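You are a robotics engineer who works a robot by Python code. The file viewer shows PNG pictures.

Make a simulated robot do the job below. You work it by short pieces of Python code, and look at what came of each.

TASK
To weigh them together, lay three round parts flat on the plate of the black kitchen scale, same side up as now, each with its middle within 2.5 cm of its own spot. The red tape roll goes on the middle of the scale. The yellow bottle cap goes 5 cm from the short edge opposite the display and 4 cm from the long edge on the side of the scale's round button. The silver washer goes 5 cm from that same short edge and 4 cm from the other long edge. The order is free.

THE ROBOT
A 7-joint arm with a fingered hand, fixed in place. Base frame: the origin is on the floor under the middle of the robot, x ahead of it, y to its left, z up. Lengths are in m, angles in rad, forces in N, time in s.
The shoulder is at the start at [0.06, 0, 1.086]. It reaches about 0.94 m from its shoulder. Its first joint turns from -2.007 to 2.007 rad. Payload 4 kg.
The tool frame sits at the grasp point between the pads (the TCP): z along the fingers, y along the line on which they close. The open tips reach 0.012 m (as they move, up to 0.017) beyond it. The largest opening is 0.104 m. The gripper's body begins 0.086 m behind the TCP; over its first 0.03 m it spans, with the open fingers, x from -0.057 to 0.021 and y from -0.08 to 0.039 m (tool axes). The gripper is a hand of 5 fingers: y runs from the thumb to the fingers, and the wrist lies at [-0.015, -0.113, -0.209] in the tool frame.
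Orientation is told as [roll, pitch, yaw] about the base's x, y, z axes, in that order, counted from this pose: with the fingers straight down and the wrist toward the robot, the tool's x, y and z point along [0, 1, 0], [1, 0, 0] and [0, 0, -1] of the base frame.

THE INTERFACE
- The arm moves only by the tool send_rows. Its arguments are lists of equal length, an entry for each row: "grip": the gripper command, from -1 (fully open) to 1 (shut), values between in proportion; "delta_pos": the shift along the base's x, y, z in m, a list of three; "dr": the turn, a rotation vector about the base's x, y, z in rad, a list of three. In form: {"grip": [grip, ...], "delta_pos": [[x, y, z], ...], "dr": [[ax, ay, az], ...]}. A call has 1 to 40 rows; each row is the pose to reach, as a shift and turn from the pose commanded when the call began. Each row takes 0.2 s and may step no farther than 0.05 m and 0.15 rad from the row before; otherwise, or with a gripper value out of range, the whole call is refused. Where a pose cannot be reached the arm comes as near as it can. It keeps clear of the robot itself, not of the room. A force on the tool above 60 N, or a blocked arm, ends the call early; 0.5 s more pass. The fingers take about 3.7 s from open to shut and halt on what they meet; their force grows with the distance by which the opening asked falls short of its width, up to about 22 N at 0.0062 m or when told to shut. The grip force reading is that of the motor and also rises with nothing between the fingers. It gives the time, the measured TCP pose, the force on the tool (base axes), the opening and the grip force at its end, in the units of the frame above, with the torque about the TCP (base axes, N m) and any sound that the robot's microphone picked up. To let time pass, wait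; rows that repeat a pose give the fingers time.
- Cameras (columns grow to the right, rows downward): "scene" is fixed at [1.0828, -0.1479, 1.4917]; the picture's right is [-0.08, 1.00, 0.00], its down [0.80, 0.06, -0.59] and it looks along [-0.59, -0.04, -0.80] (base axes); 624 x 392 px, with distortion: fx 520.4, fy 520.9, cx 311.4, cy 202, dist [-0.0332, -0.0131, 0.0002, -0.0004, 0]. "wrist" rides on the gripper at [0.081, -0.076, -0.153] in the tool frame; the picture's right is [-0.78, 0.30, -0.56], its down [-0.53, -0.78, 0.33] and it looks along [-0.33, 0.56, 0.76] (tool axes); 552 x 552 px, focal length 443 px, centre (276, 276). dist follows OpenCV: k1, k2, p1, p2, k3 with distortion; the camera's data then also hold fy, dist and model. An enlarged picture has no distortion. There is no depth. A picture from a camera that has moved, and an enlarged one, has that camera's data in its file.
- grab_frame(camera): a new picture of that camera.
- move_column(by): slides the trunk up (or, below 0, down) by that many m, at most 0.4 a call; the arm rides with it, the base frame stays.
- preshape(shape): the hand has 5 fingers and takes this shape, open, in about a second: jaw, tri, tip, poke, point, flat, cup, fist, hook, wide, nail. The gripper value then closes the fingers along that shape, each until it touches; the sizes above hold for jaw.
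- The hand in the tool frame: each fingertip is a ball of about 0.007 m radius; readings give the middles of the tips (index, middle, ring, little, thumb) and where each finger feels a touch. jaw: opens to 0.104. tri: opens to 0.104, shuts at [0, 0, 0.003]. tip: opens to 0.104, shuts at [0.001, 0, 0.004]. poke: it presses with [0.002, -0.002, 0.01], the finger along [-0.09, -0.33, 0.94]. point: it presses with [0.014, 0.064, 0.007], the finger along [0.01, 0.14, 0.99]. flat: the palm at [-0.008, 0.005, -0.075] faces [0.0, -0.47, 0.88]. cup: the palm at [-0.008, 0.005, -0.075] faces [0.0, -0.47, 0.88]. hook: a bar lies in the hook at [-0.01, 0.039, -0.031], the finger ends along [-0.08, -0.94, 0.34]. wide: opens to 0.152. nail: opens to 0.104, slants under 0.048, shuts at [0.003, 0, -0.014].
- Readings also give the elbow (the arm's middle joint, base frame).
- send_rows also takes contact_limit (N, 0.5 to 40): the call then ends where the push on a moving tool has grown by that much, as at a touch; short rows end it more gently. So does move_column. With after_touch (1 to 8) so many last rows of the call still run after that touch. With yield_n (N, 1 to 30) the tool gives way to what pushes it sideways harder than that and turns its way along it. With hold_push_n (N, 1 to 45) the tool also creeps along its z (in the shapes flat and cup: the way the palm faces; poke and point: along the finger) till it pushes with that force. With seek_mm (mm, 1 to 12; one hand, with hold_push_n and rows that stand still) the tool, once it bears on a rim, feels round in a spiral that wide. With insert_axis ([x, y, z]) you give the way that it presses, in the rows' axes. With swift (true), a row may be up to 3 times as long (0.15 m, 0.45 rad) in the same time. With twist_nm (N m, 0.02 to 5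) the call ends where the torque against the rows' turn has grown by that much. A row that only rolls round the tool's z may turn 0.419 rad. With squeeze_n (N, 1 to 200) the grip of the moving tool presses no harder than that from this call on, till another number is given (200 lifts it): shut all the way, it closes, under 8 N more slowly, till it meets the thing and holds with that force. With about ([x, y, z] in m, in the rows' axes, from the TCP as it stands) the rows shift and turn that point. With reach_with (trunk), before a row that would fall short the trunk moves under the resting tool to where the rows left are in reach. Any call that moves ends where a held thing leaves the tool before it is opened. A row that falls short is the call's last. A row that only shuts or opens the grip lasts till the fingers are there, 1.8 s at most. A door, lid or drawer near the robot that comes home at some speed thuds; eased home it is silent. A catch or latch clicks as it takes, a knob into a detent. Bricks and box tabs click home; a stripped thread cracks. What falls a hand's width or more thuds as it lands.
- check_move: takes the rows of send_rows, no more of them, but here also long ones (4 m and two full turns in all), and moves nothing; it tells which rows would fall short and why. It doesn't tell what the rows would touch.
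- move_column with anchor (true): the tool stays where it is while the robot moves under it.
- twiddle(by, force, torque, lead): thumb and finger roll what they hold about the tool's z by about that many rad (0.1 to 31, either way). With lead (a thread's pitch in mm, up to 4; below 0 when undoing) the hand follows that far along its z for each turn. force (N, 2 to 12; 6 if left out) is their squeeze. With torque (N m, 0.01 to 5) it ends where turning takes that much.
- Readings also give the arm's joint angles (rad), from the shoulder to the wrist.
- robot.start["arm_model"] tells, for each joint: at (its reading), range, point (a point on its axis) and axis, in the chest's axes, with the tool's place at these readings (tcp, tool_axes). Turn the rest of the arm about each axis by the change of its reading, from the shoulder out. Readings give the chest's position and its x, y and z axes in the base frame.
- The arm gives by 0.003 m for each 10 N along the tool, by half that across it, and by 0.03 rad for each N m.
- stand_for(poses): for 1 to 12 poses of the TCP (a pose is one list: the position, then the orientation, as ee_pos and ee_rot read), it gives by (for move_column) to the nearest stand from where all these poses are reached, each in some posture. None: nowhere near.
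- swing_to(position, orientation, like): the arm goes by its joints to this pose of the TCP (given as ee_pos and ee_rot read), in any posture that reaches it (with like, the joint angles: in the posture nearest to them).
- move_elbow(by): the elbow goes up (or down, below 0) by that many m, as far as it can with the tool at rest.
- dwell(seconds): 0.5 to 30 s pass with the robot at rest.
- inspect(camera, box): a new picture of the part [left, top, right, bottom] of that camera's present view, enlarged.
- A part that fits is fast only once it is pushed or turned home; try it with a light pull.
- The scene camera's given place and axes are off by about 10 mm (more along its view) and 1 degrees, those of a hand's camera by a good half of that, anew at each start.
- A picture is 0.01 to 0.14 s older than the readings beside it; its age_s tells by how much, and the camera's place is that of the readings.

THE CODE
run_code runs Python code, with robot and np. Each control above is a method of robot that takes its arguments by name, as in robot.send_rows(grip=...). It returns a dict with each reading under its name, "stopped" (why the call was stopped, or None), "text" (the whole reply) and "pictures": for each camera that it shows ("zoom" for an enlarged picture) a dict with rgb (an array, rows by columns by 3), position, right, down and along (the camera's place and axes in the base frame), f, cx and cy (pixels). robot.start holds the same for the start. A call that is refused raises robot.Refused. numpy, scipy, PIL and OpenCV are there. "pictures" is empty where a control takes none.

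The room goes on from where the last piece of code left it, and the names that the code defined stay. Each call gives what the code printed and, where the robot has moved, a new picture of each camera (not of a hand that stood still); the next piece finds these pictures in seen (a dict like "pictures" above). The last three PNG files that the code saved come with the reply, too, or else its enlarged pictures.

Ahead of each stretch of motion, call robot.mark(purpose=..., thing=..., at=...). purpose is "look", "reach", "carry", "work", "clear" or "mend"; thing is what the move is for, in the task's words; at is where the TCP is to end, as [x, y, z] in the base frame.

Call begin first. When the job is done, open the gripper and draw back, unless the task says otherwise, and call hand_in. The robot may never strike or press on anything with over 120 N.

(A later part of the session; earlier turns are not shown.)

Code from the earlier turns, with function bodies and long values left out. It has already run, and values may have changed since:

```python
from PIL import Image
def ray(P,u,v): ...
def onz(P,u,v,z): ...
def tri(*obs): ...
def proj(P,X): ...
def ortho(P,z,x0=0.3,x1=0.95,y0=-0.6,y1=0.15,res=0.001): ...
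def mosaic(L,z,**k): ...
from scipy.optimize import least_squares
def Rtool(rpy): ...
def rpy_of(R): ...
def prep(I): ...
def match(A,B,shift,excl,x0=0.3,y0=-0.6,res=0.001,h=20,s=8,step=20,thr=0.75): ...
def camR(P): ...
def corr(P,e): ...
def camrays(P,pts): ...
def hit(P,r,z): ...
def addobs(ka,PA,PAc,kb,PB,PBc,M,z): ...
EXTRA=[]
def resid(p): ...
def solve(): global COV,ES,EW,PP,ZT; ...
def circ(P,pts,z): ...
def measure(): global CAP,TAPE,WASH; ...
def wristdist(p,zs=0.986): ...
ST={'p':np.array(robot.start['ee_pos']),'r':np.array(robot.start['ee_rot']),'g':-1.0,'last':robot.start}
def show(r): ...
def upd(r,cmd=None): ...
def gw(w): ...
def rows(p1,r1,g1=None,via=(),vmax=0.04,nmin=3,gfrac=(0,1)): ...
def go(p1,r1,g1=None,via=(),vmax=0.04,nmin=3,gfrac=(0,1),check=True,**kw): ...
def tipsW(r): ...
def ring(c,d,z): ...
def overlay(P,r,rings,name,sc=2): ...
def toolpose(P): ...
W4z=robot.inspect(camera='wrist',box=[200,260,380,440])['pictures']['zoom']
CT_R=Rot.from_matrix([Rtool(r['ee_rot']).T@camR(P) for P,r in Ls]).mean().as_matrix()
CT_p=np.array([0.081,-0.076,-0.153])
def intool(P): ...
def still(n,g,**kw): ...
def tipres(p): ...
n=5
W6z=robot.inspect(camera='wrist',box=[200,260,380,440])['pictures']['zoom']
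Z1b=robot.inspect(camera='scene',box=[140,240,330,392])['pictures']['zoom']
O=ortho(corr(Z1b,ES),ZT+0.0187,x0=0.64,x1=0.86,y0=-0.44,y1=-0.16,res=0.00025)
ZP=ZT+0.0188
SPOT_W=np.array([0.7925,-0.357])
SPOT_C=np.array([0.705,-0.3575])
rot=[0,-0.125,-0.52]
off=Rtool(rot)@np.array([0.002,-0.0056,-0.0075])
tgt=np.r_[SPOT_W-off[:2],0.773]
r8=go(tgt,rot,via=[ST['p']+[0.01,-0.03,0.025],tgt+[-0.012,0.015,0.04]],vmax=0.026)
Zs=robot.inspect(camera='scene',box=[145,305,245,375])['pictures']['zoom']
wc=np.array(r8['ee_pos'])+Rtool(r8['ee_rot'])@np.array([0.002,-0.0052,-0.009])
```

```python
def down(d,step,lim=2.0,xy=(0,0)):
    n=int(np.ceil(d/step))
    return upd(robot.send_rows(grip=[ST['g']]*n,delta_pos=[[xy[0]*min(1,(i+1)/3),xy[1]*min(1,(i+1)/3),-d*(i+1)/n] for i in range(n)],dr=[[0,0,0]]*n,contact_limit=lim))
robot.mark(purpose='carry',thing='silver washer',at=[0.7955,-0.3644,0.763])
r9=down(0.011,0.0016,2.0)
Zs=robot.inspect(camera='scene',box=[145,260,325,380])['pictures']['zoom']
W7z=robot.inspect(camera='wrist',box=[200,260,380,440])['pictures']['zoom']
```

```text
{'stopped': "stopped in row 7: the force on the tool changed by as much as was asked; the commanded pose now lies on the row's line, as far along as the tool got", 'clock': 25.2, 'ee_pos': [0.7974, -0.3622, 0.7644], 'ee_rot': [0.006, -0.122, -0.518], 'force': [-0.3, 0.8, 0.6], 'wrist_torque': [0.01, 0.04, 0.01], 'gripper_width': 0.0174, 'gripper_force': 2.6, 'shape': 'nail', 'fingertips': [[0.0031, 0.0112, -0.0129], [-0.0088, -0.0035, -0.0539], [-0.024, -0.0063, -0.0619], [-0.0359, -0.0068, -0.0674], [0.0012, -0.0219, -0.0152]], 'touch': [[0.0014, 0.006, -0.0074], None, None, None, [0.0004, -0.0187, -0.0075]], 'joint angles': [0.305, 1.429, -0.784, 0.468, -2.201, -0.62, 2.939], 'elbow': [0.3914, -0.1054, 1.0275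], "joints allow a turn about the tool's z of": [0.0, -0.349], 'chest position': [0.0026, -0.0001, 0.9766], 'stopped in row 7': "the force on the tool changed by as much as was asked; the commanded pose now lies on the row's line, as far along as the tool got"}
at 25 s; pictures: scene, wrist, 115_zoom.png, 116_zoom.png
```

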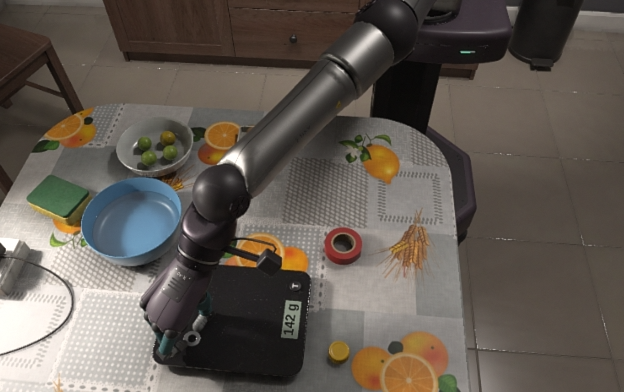

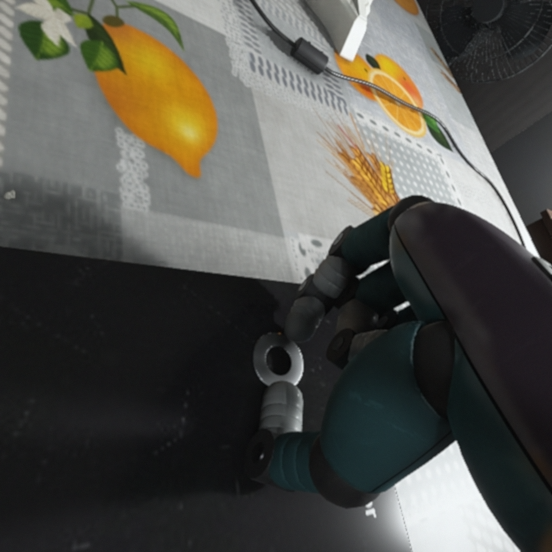

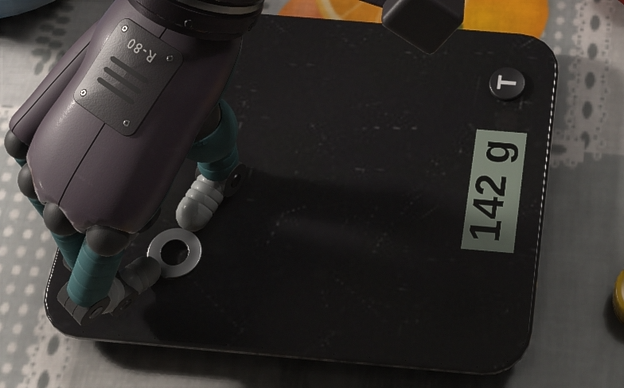

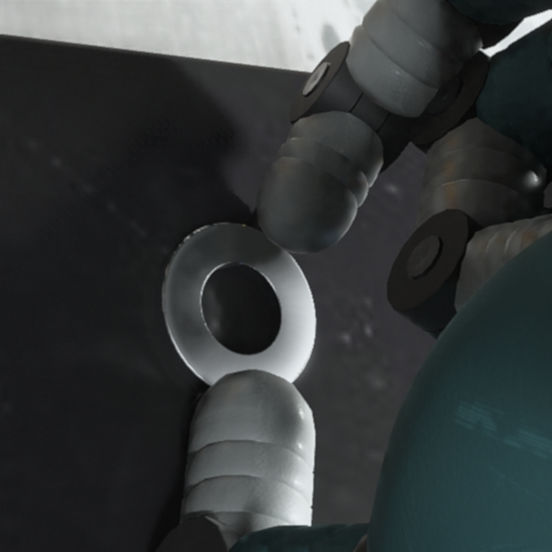

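```python
robot.mark(purpose='clear',thing='silver washer',at=[0.785,-0.33,0.82])
g=gw(0.035)
r=robot.send_rows(grip=[gw(0.027),g],delta_pos=[[0,0,0],[0,0,0]],dr=[[0,0,0]]*2);ST['g']=g;upd(r)
if r['gripper_width']>0.03:
    r10=go([0.785,-0.33,0.82],[0,-0.09,-0.45],via=[ST['p']+[-0.002,0.001,0.04]],vmax=0.02)
Zs=robot.inspect(camera='scene',box=[145,260,325,380])['pictures']['zoom']
```

```text
{'stopped': None, 'clock': 27.1, 'ee_pos': [0.7974, -0.363, 0.7665], 'ee_rot': [0.008, -0.121, -0.518], 'force': [-0.7, -1.4, 3.2], 'mean force': [0.37, -0.32, 1.83], 'wrist_torque': [0.06, 0.1, 0.05], 'gripper_width': 0.0421, 'gripper_force': 0.0, 'shape': 'nail', 'fingertips': [[0.0018, 0.0253, -0.014], [-0.008, -0.0038, -0.0468], [-0.0244, -0.0058, -0.0574], [-0.0376, -0.008, -0.0622], [0.0014, -0.0318, -0.0144]], 'touch': [None, None, None, None, [-0.0029, -0.0335, -0.0064]], 'joint angles': [0.307, 1.429, -0.785, 0.463, -2.201, -0.625, 2.943], 'elbow': [0.3878, -0.1062, 1.0272], "joints allow a turn about the tool's z of": [0.0, -0.349], 'chest position': [0.0024, -0.0001, 0.9766]}
{'stopped': None, 'clock': 28.9, 'ee_pos': [0.7846, -0.3294, 0.8189], 'ee_rot': [-0.007, -0.098, -0.454], 'force': [-1.0, 0.9, -0.3], 'wrist_torque': [0.02, 0.03, 0.01], 'gripper_width': 0.0359, 'gripper_force': 0.0, 'shape': 'nail', 'fingertips': [[0.0018, 0.0253, -0.014], [-0.008, -0.0038, -0.0468], [-0.025, -0.0071, -0.0565], [-0.0366, -0.0081, -0.0623], [0.0016, -0.025, -0.0147]], 'joint angles': [0.213, 1.264, -0.766, 0.667, -2.176, -0.66, 2.801], 'elbow': [0.3854, -0.07, 1.0838], "joints allow a turn about the tool's z of": [0.0, -0.524], 'chest position': [0.0028, -0.0, 0.9766]}
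at 29 s; pictures: scene, wrist, 121_zoom.png
```

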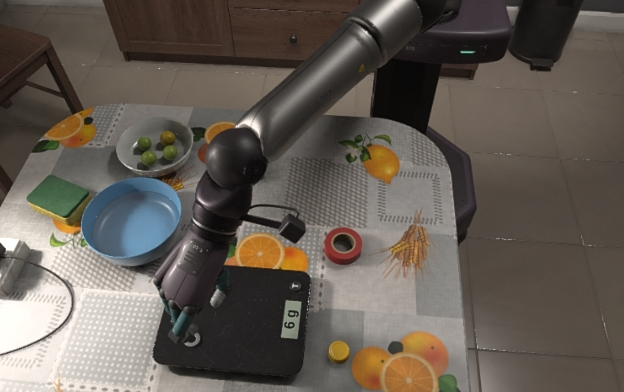

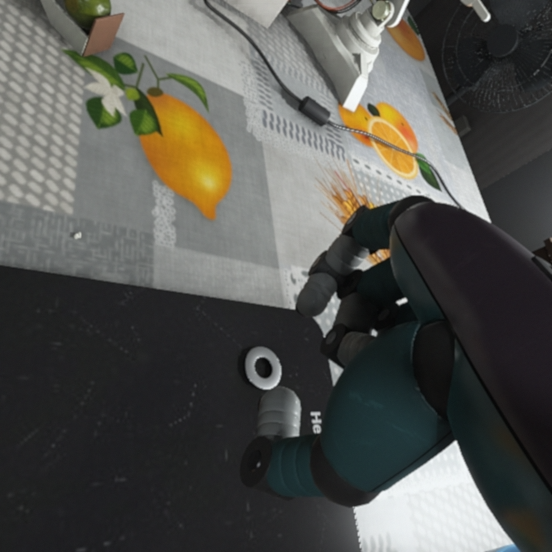

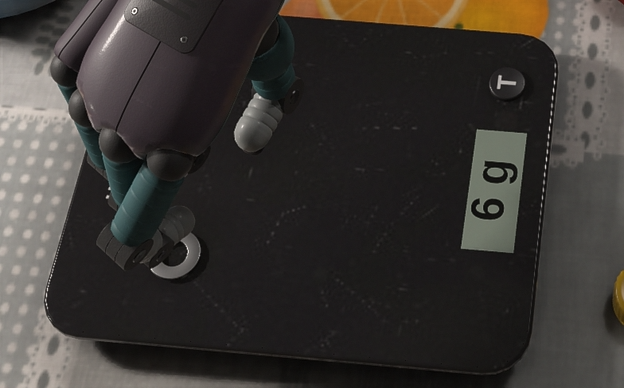

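```python
BIAS=np.array([-0.0005,-0.003])
c=CAP+BIAS
tgt=np.r_[c,0.786]
robot.mark(purpose='reach',thing='yellow bottle cap',at=[float(c[0]),float(c[1]),0.765])
r=robot.preshape(shape='tri');ST['g']=-1.0;upd(r)
r11=go(tgt,[0,0,-0.22],gw(0.05),via=[tgt+[0,-0.01,0.05]],vmax=0.032,gfrac=(0,0.9))
W8z=robot.inspect(camera='wrist',box=[170,250,370,450])['pictures']['zoom']
ZCb=robot.inspect(camera='scene',box=[290,310,390,380])['pictures']['zoom']
overlay(corr(W8z,EW),r11,[ring(c,0.0305,ZT+0.013),ring(c,0.0305,ZT)],'a.png')
overlay(corr(ZCb,ES),r11,[ring(CAP,0.0305,ZT+0.013),ring(CAP,0.0305,ZT)],'b.png')
```

```text
{'stopped': None, 'clock': 29.8, 'ee_pos': [0.7844, -0.3295, 0.8189], 'ee_rot': [-0.007, -0.098, -0.454], 'force': [-0.1, -0.6, 0.0], 'wrist_torque': [-0.02, 0.03, 0.01], 'gripper_width': 0.0961, 'gripper_force': 0.0, 'shape': 'tri', 'fingertips': [[0.0077, 0.054, 0.0042], [-0.0092, 0.0548, 0.0043], [-0.025, -0.0071, -0.0565], [-0.0366, -0.0081, -0.0623], [0.0017, -0.0588, 0.0028]], 'joint angles': [0.215, 1.264, -0.768, 0.667, -2.176, -0.661, 2.801], 'elbow': [0.3854, -0.07, 1.0838], 'chest position': [0.0028, -0.0001, 0.9766]}
{'stopped': None, 'clock': 33.0, 'ee_pos': [0.7903, -0.1413, 0.784], 'ee_rot': [0.005, 0.008, -0.223], 'force': [0.5, -0.6, 0.9], 'wrist_torque': [-0.03, 0.02, 0.02], 'gripper_width': 0.0498, 'gripper_force': 0.1, 'shape': 'tri', 'fingertips': [[0.0094, 0.0325, 0.0039], [-0.0086, 0.0325, 0.0043], [-0.0249, -0.0075, -0.0546], [-0.0372, -0.0083, -0.0609], [-0.0002, -0.0326, 0.0025]], 'joint angles': [-0.068, 1.176, -0.679, 0.906, -2.208, -0.628, 2.712], 'elbow': [0.3831, 0.0234, 1.1128], "joints allow a turn about the tool's z of": [0.175, -0.873], 'chest position': [0.0014, -0.0007, 0.9776]}
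at 33 s; pictures: scene, wrist, a.png, b.png
```

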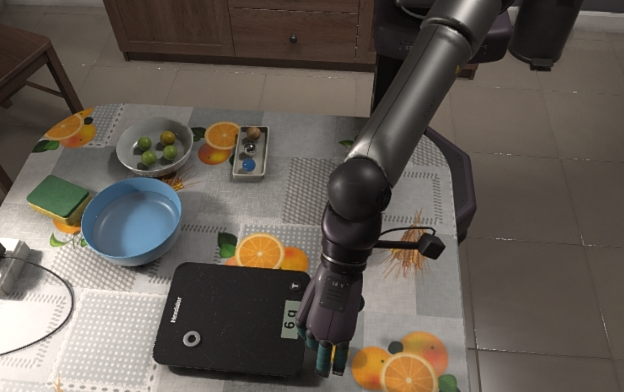

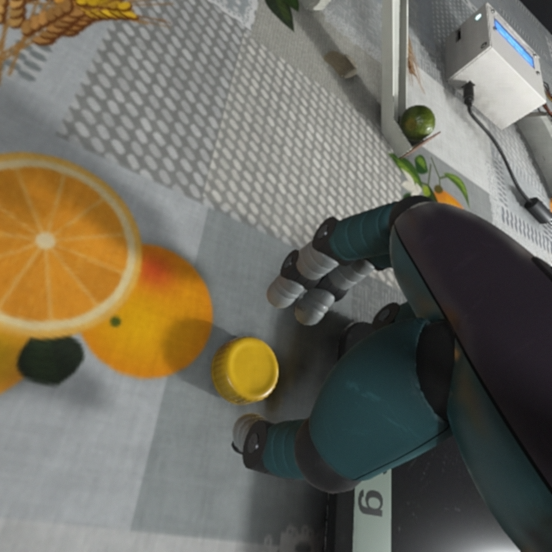

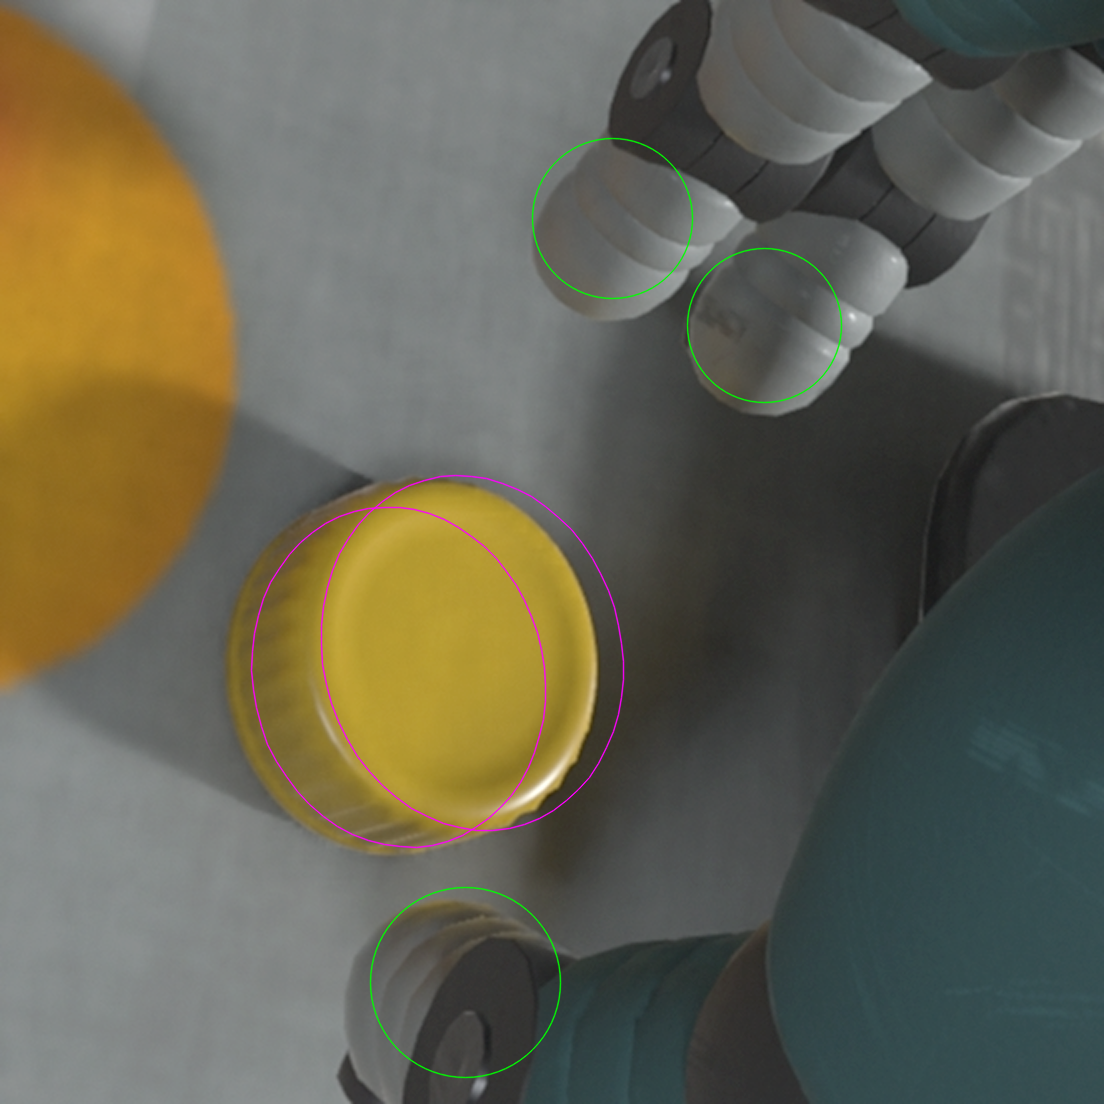

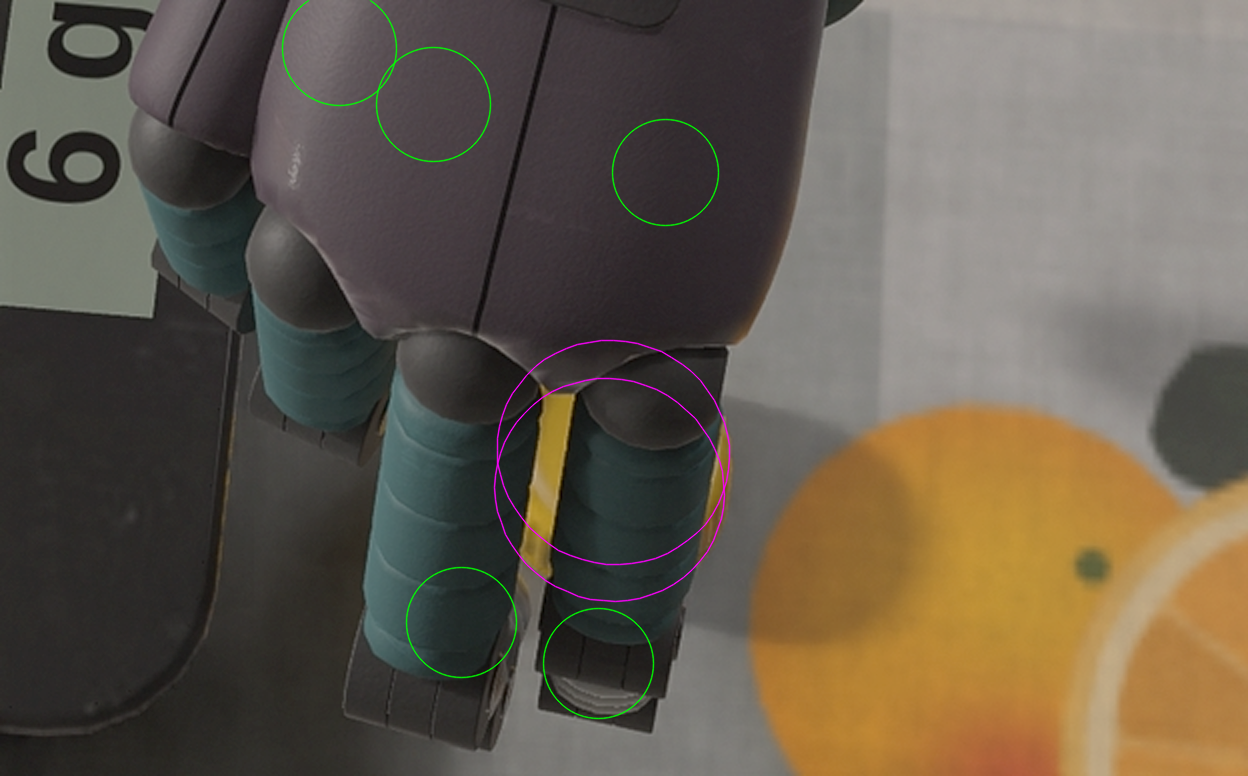

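```python
T=intool(W8z)
pts=np.array([(228,660),(240,590),(250,760),(300,822),(385,854),(275,535)])/2
cc,d=circ(T,pts,0.784-ZT);print('bottom',cc,d)
pts2=np.array([(597,665),(570,560),(500,497),(575,765),(520,818)])/2
cc2,d2=circ(T,pts2,0.784-ZT-0.012);print('top',cc2,d2)
def circ_d(P,pts,z,d):
    X=np.array([onz(P,u,v,z) for u,v in pts])[:,:2]
    return least_squares(lambda c:np.linalg.norm(X-c,axis=1)-d/2,circ(P,pts,z)[0]).x
a=circ_d(T,pts,0.784-ZT,0.031);b=circ_d(T,pts2,0.784-ZT-0.012,0.030);print(a,b)
m=(a+b)/2-[0,0.0005]
sh=Rtool([0,0,-0.223])@np.r_[m,0];print(sh)
ST['p']=np.array(r11['ee_pos']);ST['r']=np.array([0.003,0.004,-0.223])
tgt=np.r_[ST['p'][:2]+sh[:2],0.7628]
robot.mark(purpose='reach',thing='yellow bottle cap',at=tgt.tolist())
r12=go(tgt,[0,-0.015,-0.223],vmax=0.006,contact_limit=2.5)
W9z=robot.inspect(camera='wrist',box=[170,250,370,450])['pictures']['zoom']
```

```text
bottom [ 0.0009 -0.0009] 0.032147631002288214
top [ 0.001  -0.0014] 0.030255117922381433
[ 0.0014 -0.0014] [ 0.0009 -0.0013]
[-0.0016  0.0015  0.    ]
{'stopped': None, 'clock': 34.6, 'ee_pos': [0.7868, -0.1402, 0.7634], 'ee_rot': [-0.001, -0.009, -0.222], 'force': [-0.3, -0.1, -0.3], 'wrist_torque': [-0.01, 0.03, -0.02], 'gripper_width': 0.0498, 'gripper_force': 0.1, 'shape': 'tri', 'fingertips': [[0.0094, 0.0325, 0.0039], [-0.0086, 0.0325, 0.0043], [-0.0249, -0.0075, -0.0546], [-0.0372, -0.0083, -0.0609], [-0.0002, -0.0326, 0.0025]], 'joint angles': [-0.07, 1.192, -0.653, 0.944, -2.175, -0.564, 2.662], 'elbow': [0.3818, 0.0248, 1.1058], "joints allow a turn about the tool's z of": [0.175, -1.047], 'chest position': [0.0014, -0.0007, 0.9776]}
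at 35 s; pictures: scene, wrist, 131_zoom.png
```

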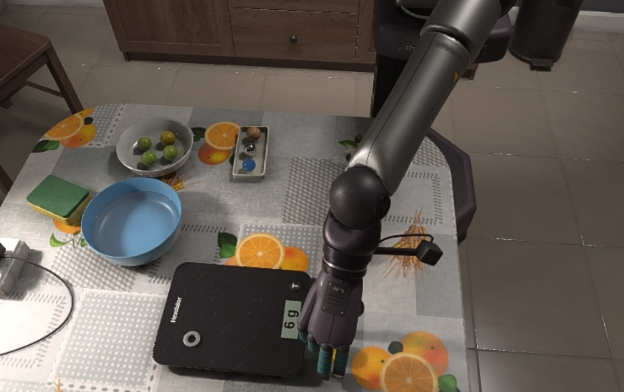

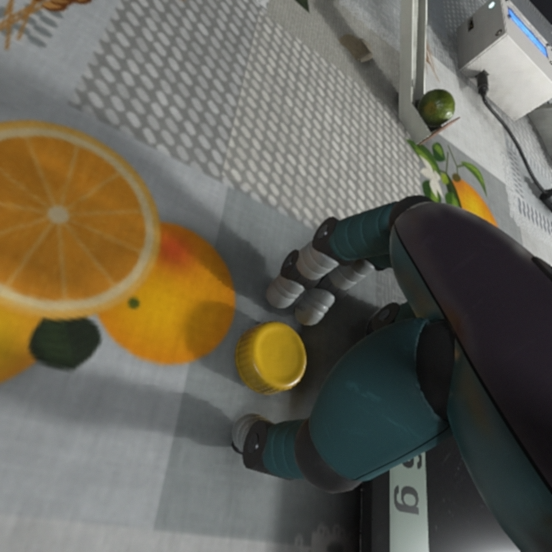

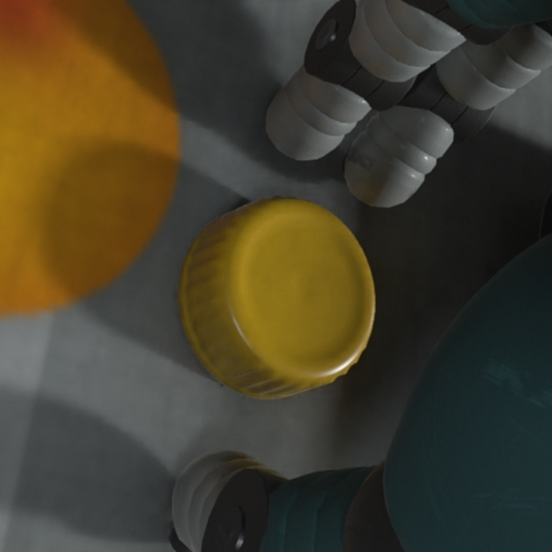

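```python
robot.mark(purpose='reach',thing='yellow bottle cap',at=[0.787,-0.140,0.762])
r13=upd(robot.send_rows(grip=[1.0]*2,delta_pos=[[0,0,-0.001]]*2,dr=[[0,0,0]]*2,squeeze_n=5));ST['g']=1.0
W9z=robot.inspect(camera='wrist',box=[170,250,370,450])['pictures']['zoom']
```

```text
{'stopped': None, 'clock': 35.5, 'ee_pos': [0.7886, -0.1401, 0.7618], 'ee_rot': [-0.001, -0.007, -0.222], 'force': [0.0, -0.5, 0.5], 'wrist_torque': [0.03, 0.02, 0.01], 'gripper_width': 0.0291, 'gripper_force': 0.1, 'shape': 'tri', 'fingertips': [[0.0084, 0.0177, 0.0051], [-0.0091, 0.0203, 0.0036], [-0.0249, -0.0075, -0.0546], [-0.0372, -0.0083, -0.0609], [-0.0002, -0.0252, 0.0031]], 'touch': [[0.0062, 0.013, 0.0038], None, None, None, [0.0028, -0.024, 0.0093]], 'joint angles': [-0.07, 1.192, -0.653, 0.944, -2.173, -0.564, 2.662], 'elbow': [0.3818, 0.0248, 1.1058], "joints allow a turn about the tool's z of": [0.175, -1.047], 'chest position': [0.0013, -0.0007, 0.9776]}
at 36 s; pictures: scene, wrist, 134_zoom.png
```

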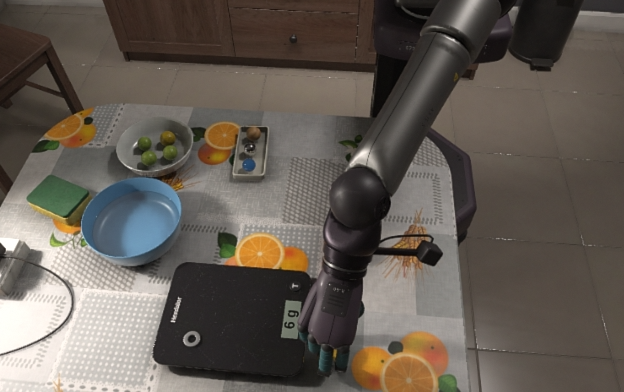

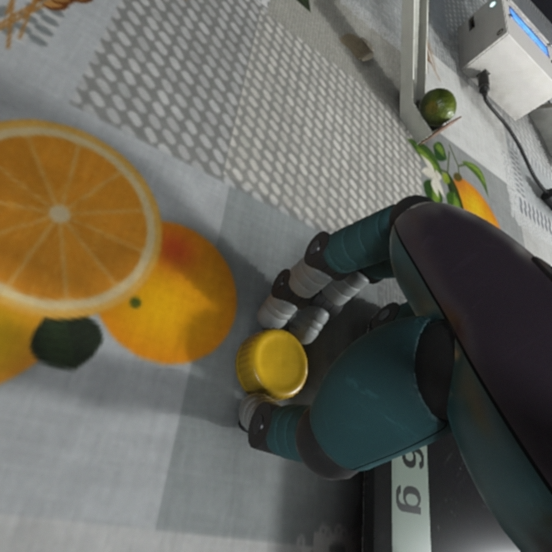

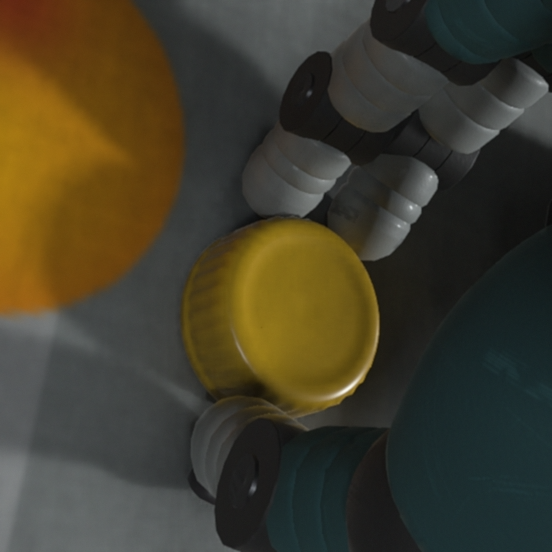

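```python
r14=still(3,1.0)
W9z=robot.inspect(camera='wrist',box=[170,250,370,450])['pictures']['zoom']
```

```text
{'stopped': None, 'clock': 36.8, 'ee_pos': [0.7887, -0.1401, 0.7619], 'ee_rot': [-0.001, -0.007, -0.222], 'force': [0.4, -0.3, 1.0], 'mean force': [-0.33, 0.12, 0.56], 'wrist_torque': [0.0, 0.03, -0.02], 'gripper_width': 0.0234, 'gripper_force': 5.1, 'shape': 'tri', 'fingertips': [[0.0097, 0.0167, 0.0038], [-0.0081, 0.0183, 0.0042], [-0.0248, -0.0066, -0.0622], [-0.0364, -0.0083, -0.0665], [-0.0006, -0.0229, 0.0019]], 'touch': [[0.0055, 0.0116, 0.0024], [-0.0067, 0.0133, 0.0032], None, None, [-0.0005, -0.0192, 0.0041]], 'joint angles': [-0.07, 1.192, -0.653, 0.944, -2.173, -0.564, 2.662], 'elbow': [0.3818, 0.0248, 1.1058], "joints allow a turn about the tool's z of": [0.175, -1.047], 'chest position': [0.0013, -0.0007, 0.9776]}
at 37 s; pictures: scene, wrist, 137_zoom.png
```

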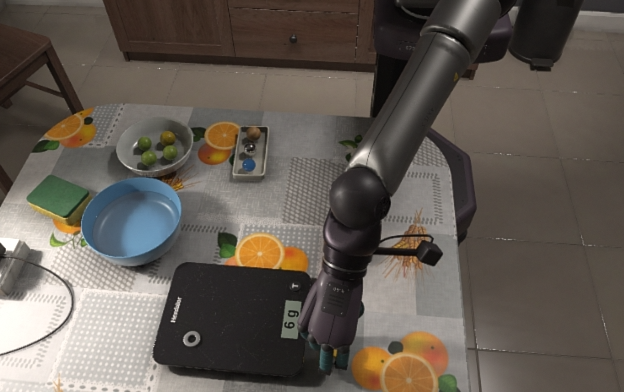

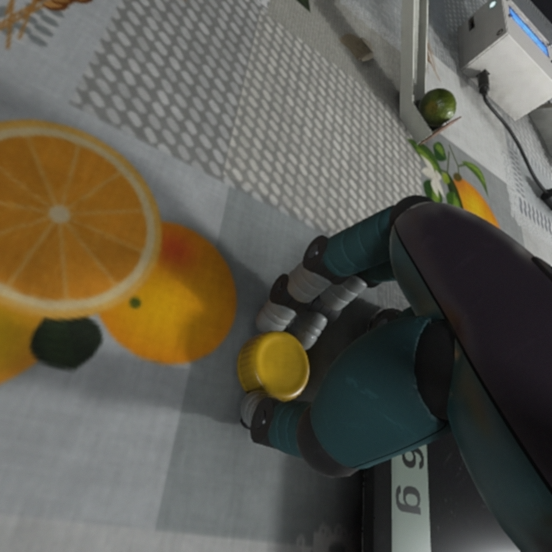

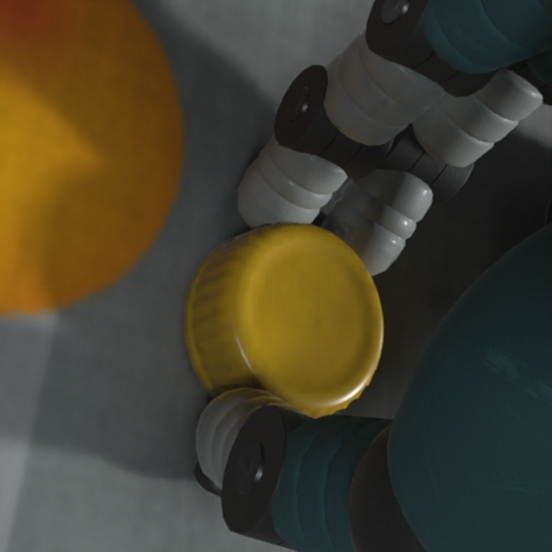

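```python
rot=[-0.001,-0.007,-0.5]
off=Rtool(rot)@np.array([-0.0003,-0.0028,0])
tgt=np.r_[SPOT_C+[0,-0.002]-off[:2],0.789]
via=[ST['p']+[0,0,0.085],tgt+[0,0,0.045]]
R=rows(tgt,rot,via=via,vmax=0.028);print((np.array(R['delta_pos'])+ST['p'])[:8])
robot.mark(purpose='carry',thing='yellow bottle cap',at=[float(tgt[0]),float(tgt[1]),0.781])
r15=go(tgt,rot,via=via,vmax=0.028)
W10=robot.inspect(camera='wrist',box=[170,250,370,450])['pictures']['zoom']
Zs=robot.inspect(camera='scene',box=[145,250,285,350])['pictures']['zoom']
zb=r15['ee_pos'][2]-0.012
overlay(corr(W10,EW),r15,[ring(SPOT_C,0.0305,zb+0.013),ring(SPOT_C,0.0305,zb)],'a.png')
overlay(corr(Zs,ES),r15,[ring(SPOT_C,0.0305,zb+0.013),ring(SPOT_C,0.0305,zb),ring([0.7935,-0.3575],0.024,ZP+0.0025)],'b.png')
```

```text
[[ 0.7887 -0.1402  0.7654]
 [ 0.788  -0.142   0.7751]
 [ 0.7855 -0.1489  0.7884]
 [ 0.7804 -0.1626  0.8014]
 [ 0.7733 -0.182   0.8116]
 [ 0.7648 -0.205   0.8186]
 [ 0.7556 -0.23    0.8228]
 [ 0.7462 -0.2557  0.8243]]
{'stopped': None, 'clock': 40.7, 'ee_pos': [0.7068, -0.3612, 0.7888], 'ee_rot': [-0.004, -0.016, -0.496], 'force': [0.3, -0.1, 0.2], 'wrist_torque': [0.02, -0.02, 0.05], 'gripper_width': 0.0243, 'gripper_force': 4.7, 'shape': 'tri', 'fingertips': [[0.0097, 0.0167, 0.0038], [-0.0081, 0.0183, 0.0042], [-0.0254, -0.0048, -0.0649], [-0.0371, -0.0058, -0.0687], [0.0009, -0.0232, 0.0033]], 'touch': [[0.0076, 0.0117, 0.0026], [-0.0059, 0.0129, 0.0024], None, None, [0.0001, -0.0179, 0.0014]], 'joint angles': [0.246, 1.157, -0.679, 0.942, -2.142, -0.613, 2.599], 'elbow': [0.3702, -0.0794, 1.1174], "joints allow a turn about the tool's z of": [0.175, -0.873], 'chest position': [0.002, -0.0001, 0.9759]}
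at 41 s; pictures: scene, wrist, a.png, b.png
```

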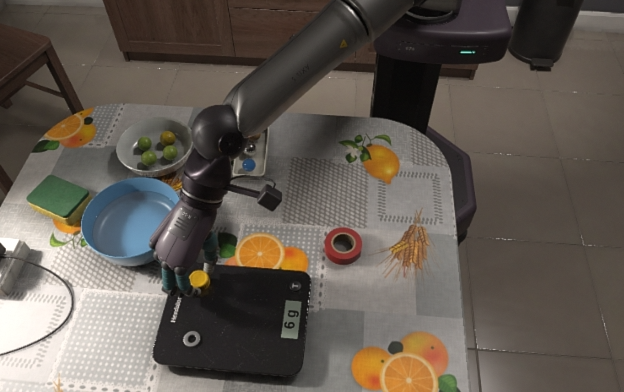

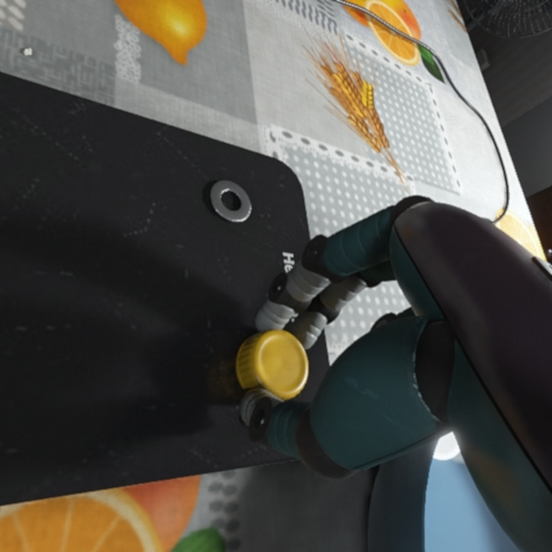

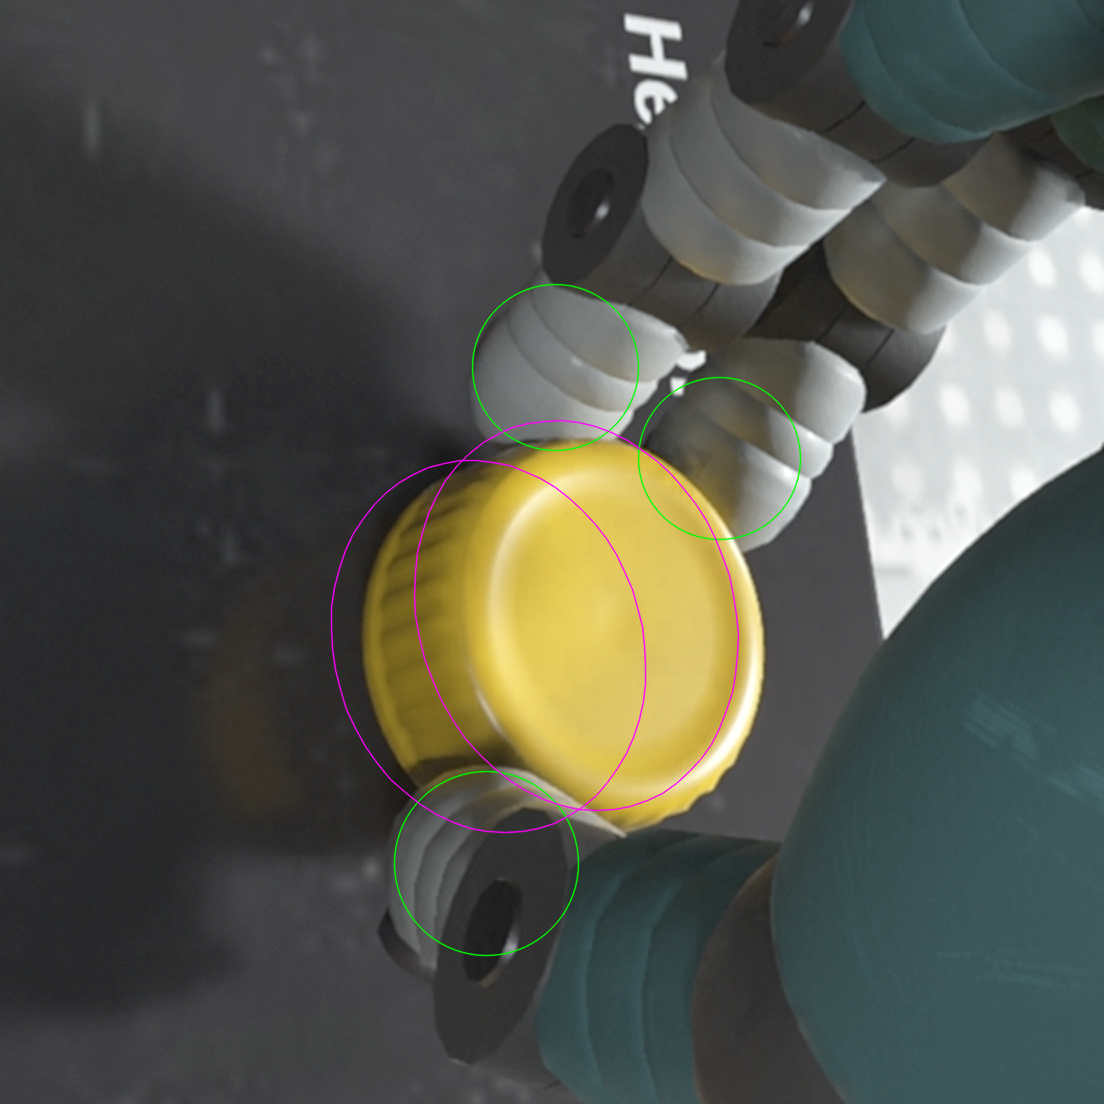

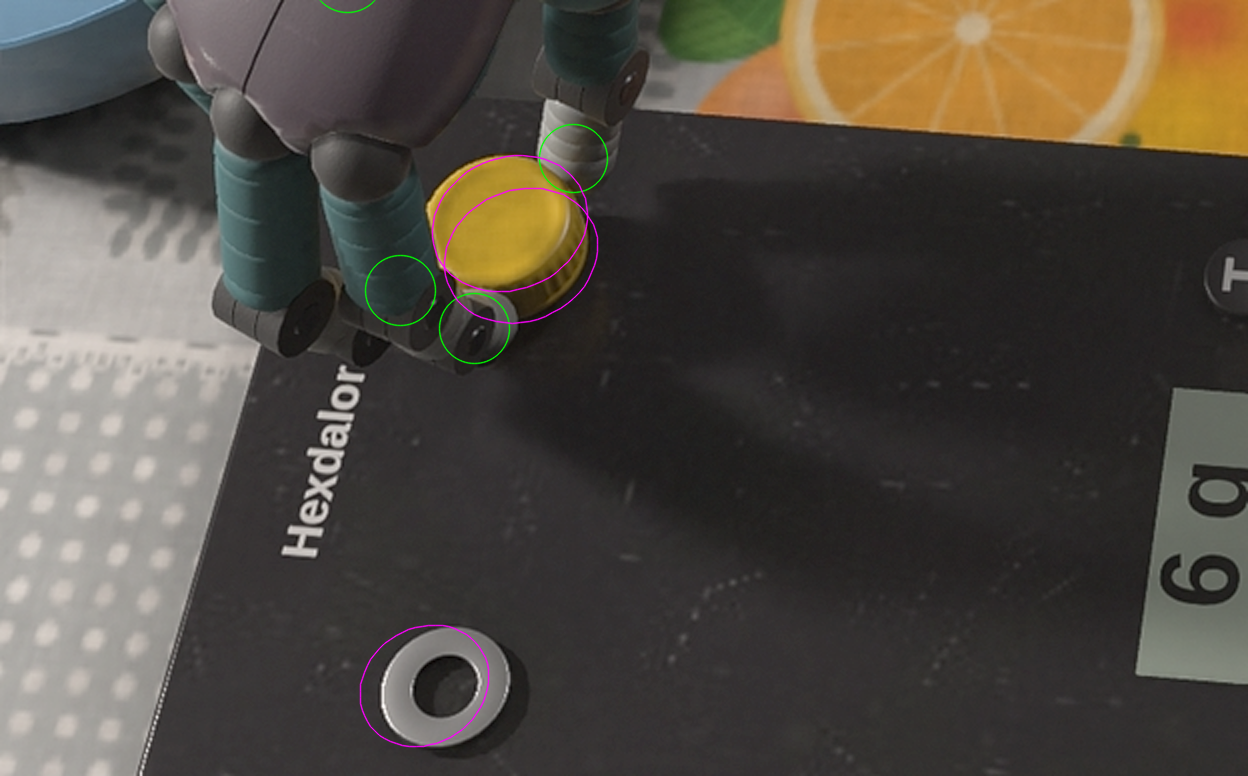

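```python
robot.mark(purpose='carry',thing='yellow bottle cap',at=[0.707,-0.361,0.781])
r16=down(0.011,0.0016,2.0)
if r16['stopped']:
    robot.mark(purpose='clear',thing='yellow bottle cap',at=[0.707,-0.361,0.783])
    g=gw(0.046)
    r17=upd(robot.send_rows(grip=[gw(0.036),g],delta_pos=[[0,0,0],[0,0,0.002]],dr=[[0,0,0]]*2));ST['g']=g
W10=robot.inspect(camera='wrist',box=[170,250,370,450])['pictures']['zoom']
Z3b=robot.inspect(camera='scene',box=[300,210,390,280])['pictures']['zoom']
```

```text
{'stopped': "stopped in row 7: the force on the tool changed by as much as was asked; the commanded pose now lies on the row's line, as far along as the tool got", 'clock': 42.9, 'ee_pos': [0.7064, -0.3622, 0.78], 'ee_rot': [-0.004, -0.016, -0.496], 'force': [0.9, 0.2, 1.4], 'wrist_torque': [0.02, -0.02, 0.01], 'gripper_width': 0.0239, 'gripper_force': 4.8, 'shape': 'tri', 'fingertips': [[0.0097, 0.0167, 0.0038], [-0.0092, 0.0174, 0.0043], [-0.0254, -0.0048, -0.0649], [-0.0371, -0.0058, -0.0687], [0.0009, -0.0232, 0.0033]], 'touch': [[0.0072, 0.012, 0.003], [-0.0073, 0.013, 0.0031], None, None, [0.001, -0.0187, 0.0049]], 'joint angles': [0.248, 1.168, -0.675, 0.946, -2.131, -0.602, 2.59], 'elbow': [0.3707, -0.0776, 1.1124], "joints allow a turn about the tool's z of": [0.175, -0.873], 'chest position': [0.0019, 0.0, 0.9759], 'stopped in row 7': "the force on the tool changed by as much as was asked; the commanded pose now lies on the row's line, as far along as the tool got"}
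{'stopped': None, 'clock': 44.6, 'ee_pos': [0.7081, -0.3614, 0.782], 'ee_rot': [-0.004, -0.016, -0.496], 'force': [-0.7, -0.6, -0.3], 'wrist_torque': [-0.02, -0.02, 0.0], 'gripper_width': 0.047, 'gripper_force': 0.1, 'shape': 'tri', 'fingertips': [[0.0075, 0.0303, 0.004], [-0.0081, 0.0303, 0.0043], [-0.0252, -0.0071, -0.055], [-0.0365, -0.0074, -0.0626], [-0.0008, -0.0326, 0.0023]], 'joint angles': [0.246, 1.164, -0.675, 0.949, -2.129, -0.6, 2.588], 'elbow': [0.3729, -0.0777, 1.1128], "joints allow a turn about the tool's z of": [0.175, -0.873], 'chest position': [0.002, 0.0, 0.9759]}
at 45 s; pictures: scene, wrist, 146_zoom.png, 147_zoom.png
```

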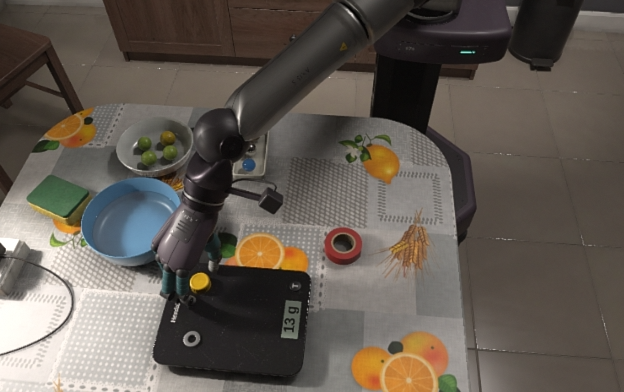

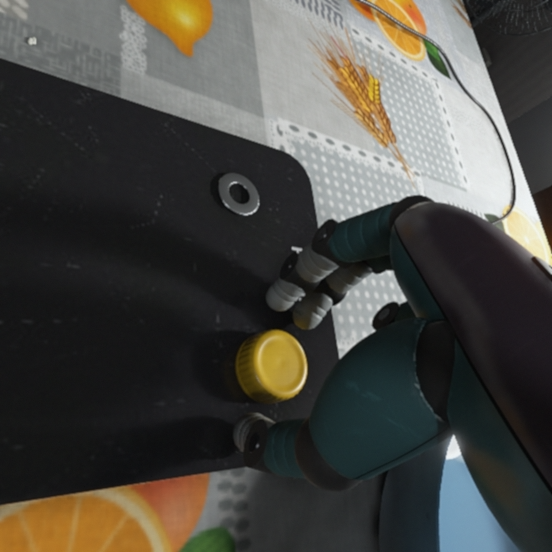

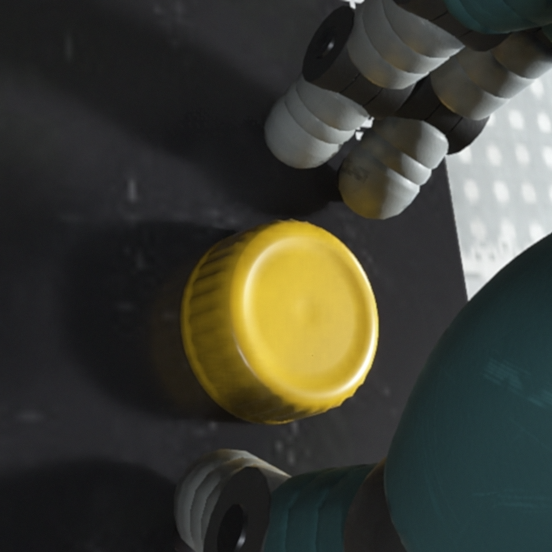

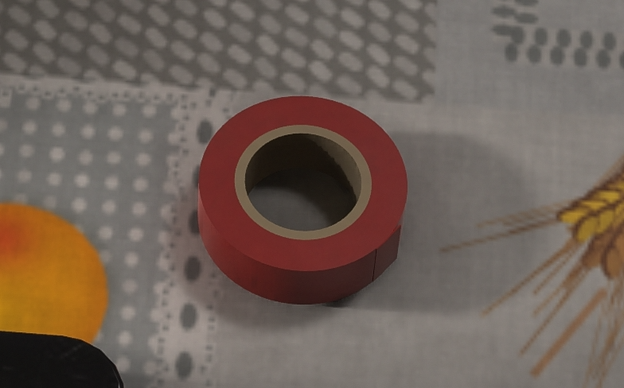

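```python
c=TAPE+[-0.0005,-0.0012]
tgt=np.r_[c,0.79];rot=[0,-0.012,-0.2]
via=[ST['p']+[0,0,0.09],tgt+[0,0,0.05]]
R=rows(tgt,rot,via=via,vmax=0.032);print((np.array(R['delta_pos'])+ST['p'])[:6])
robot.mark(purpose='reach',thing='red tape roll',at=[float(c[0]),float(c[1]),0.764])
r18=go(tgt,rot,gw(0.082),via=via,vmax=0.032,gfrac=(0.2,0.9))
W11=robot.inspect(camera='wrist',box=[130,210,410,490])['pictures']['zoom']
overlay(corr(W11,EW),r18,[ring(c,0.062,ZT+0.019),ring(c,0.062,ZT)],'a.png')
```

```text
[[ 0.708  -0.3612  0.7861]
 [ 0.707  -0.359   0.7974]
 [ 0.7029 -0.3503  0.8123]
 [ 0.695  -0.3334  0.8253]
 [ 0.6844 -0.3107  0.8338]
 [ 0.6723 -0.2847  0.8381]]
{'stopped': None, 'clock': 48.6, 'ee_pos': [0.6043, -0.1431, 0.7902], 'ee_rot': [0.005, -0.008, -0.205], 'force': [0.8, -0.4, 0.6], 'wrist_torque': [0.0, -0.02, -0.01], 'gripper_width': 0.083, 'gripper_force': 0.0, 'shape': 'tri', 'fingertips': [[0.0086, 0.0484, 0.0045], [-0.0073, 0.0483, 0.0032], [-0.0252, -0.0071, -0.055], [-0.0365, -0.0074, -0.0626], [-0.0003, -0.049, 0.0031]], 'joint angles': [0.065, 0.668, -0.316, 1.749, -1.908, -0.239, 1.951], 'elbow': [0.2769, -0.014, 1.252], "joints allow a turn about the tool's z of": [0.524, -5.934], 'chest position': [0.0017, -0.0004, 0.9763]}
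at 49 s; pictures: scene, wrist, a.png
```

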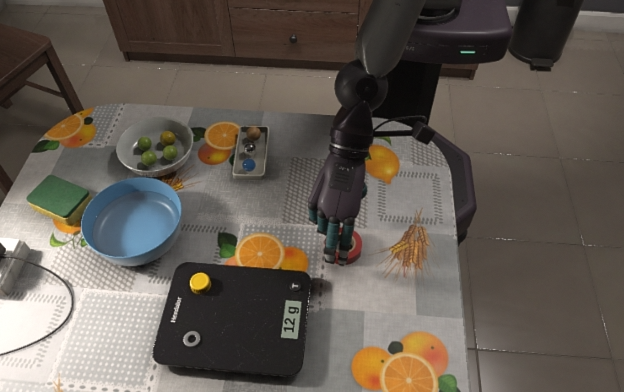

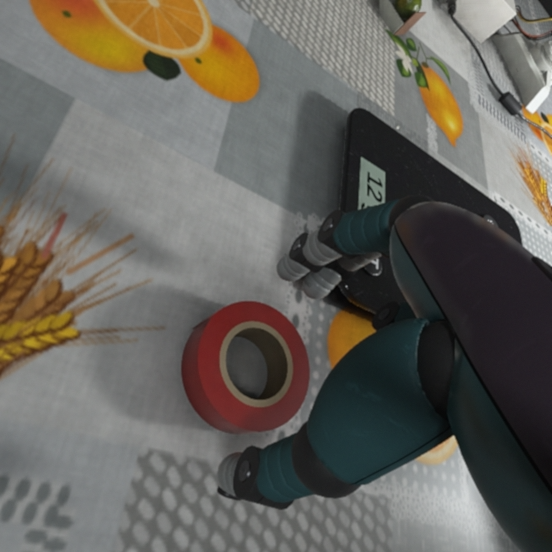

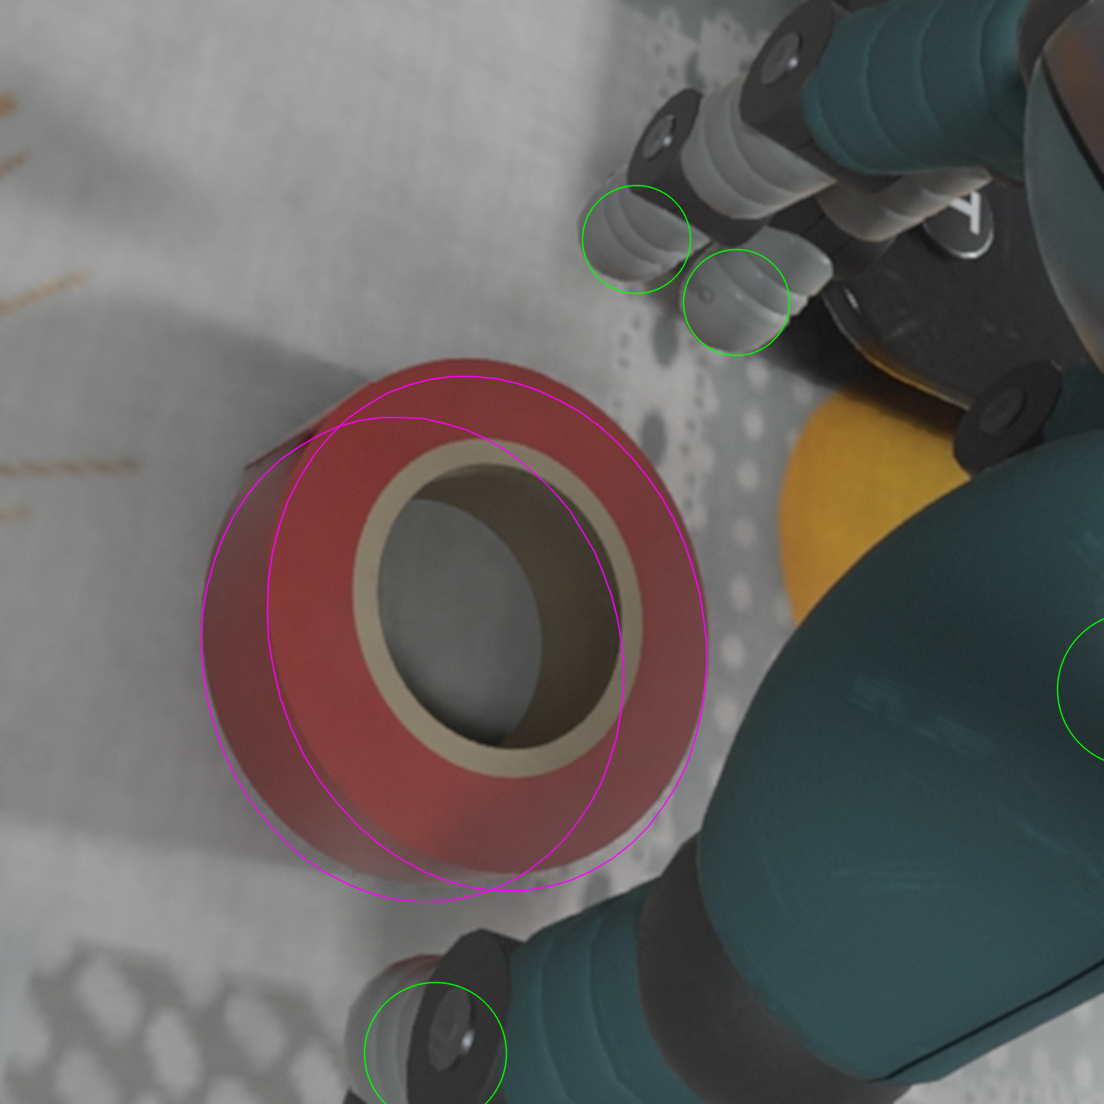

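```python
T=intool(W11)
cc,d=circ(T,np.array([(353,590),(642,622),(480,438),(515,777)])/2,0.790-ZT-0.019);print(cc,d)
sh=Rtool([0,0,-0.2])@np.r_[cc-[0.0003,0],0];print(sh)
tgt=np.r_[ST['p'][:2]+sh[:2],0.7642]
robot.mark(purpose='reach',thing='red tape roll',at=tgt.tolist())
r19=go(tgt,ST['r'],vmax=0.007,contact_limit=3)
W12=robot.grab_frame(camera='wrist')['pictures']['wrist']
im=W12['rgb'].astype(int);red=(im[...,0]>1.6*im[...,1])&(im[...,0]>1.6*im[...,2])&(abs(im[...,1]-im[...,2])<18)&(im[...,0]>50)
red[:250]=0;red[:,:170]=0;vv,uu=np.nonzero(red);exp=proj(intool(W12),[0,0,0.003])[0];print(uu.mean(),vv.mean(),exp,len(uu))
if not r19['stopped'] and np.hypot(uu.mean()-exp[0],vv.mean()-exp[1])<25:
    r20=still(5,1.0,squeeze_n=7)
W12z=robot.inspect(camera='wrist',box=[130,210,410,490])['pictures']['zoom']
```

```text
[-0.0004  0.002 ] 0.041132313008330666
[ 0.0019 -0.0011  0.    ]
{'stopped': None, 'clock': 50.3, 'ee_pos': [0.6079, -0.1441, 0.7653], 'ee_rot': [0.005, -0.008, -0.205], 'force': [-0.1, -0.4, 0.0], 'wrist_torque': [0.02, 0.01, 0.02], 'gripper_width': 0.083, 'gripper_force': 0.0, 'shape': 'tri', 'fingertips': [[0.0086, 0.0484, 0.0045], [-0.0073, 0.0483, 0.0032], [-0.0252, -0.0071, -0.055], [-0.0365, -0.0074, -0.0626], [-0.0003, -0.049, 0.0031]], 'joint angles': [0.162, 0.712, -0.188, 1.742, -1.777, -0.168, 1.778], 'elbow': [0.285, -0.0365, 1.2422], "joints allow a turn about the tool's z of": [0.524, -5.934], 'chest position': [0.0017, -0.0005, 0.9763]}
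257.68372423596304 359.35453683961146 [277.1115 358.7435] 8442
{'stopped': None, 'clock': 53.3, 'ee_pos': [0.6079, -0.144, 0.7653], 'ee_rot': [0.005, -0.008, -0.205], 'force': [0.5, -0.1, 0.9], 'mean force': [0.05, -0.19, 0.16], 'wrist_torque': [0.02, 0.02, 0.03], 'gripper_width': 0.0542, 'gripper_force': 6.9, 'shape': 'tri', 'fingertips': [[0.0098, 0.0329, 0.0042], [-0.0098, 0.0335, 0.0038], [-0.0253, -0.0057, -0.063], [-0.0366, -0.0068, -0.0685], [0.0003, -0.0374, 0.0024]], 'touch': [[0.0092, 0.0279, 0.003], [-0.006, 0.0291, 0.0042], None, None, [0.0, -0.0314, 0.002]], 'joint angles': [0.164, 0.712, -0.188, 1.742, -1.777, -0.166, 1.777], 'elbow': [0.285, -0.0365, 1.2422], "joints allow a turn about the tool's z of": [0.524, -5.934], 'chest position': [0.0017, -0.0004, 0.9763]}
at 53 s; pictures: scene, wrist, 157_zoom.png
```

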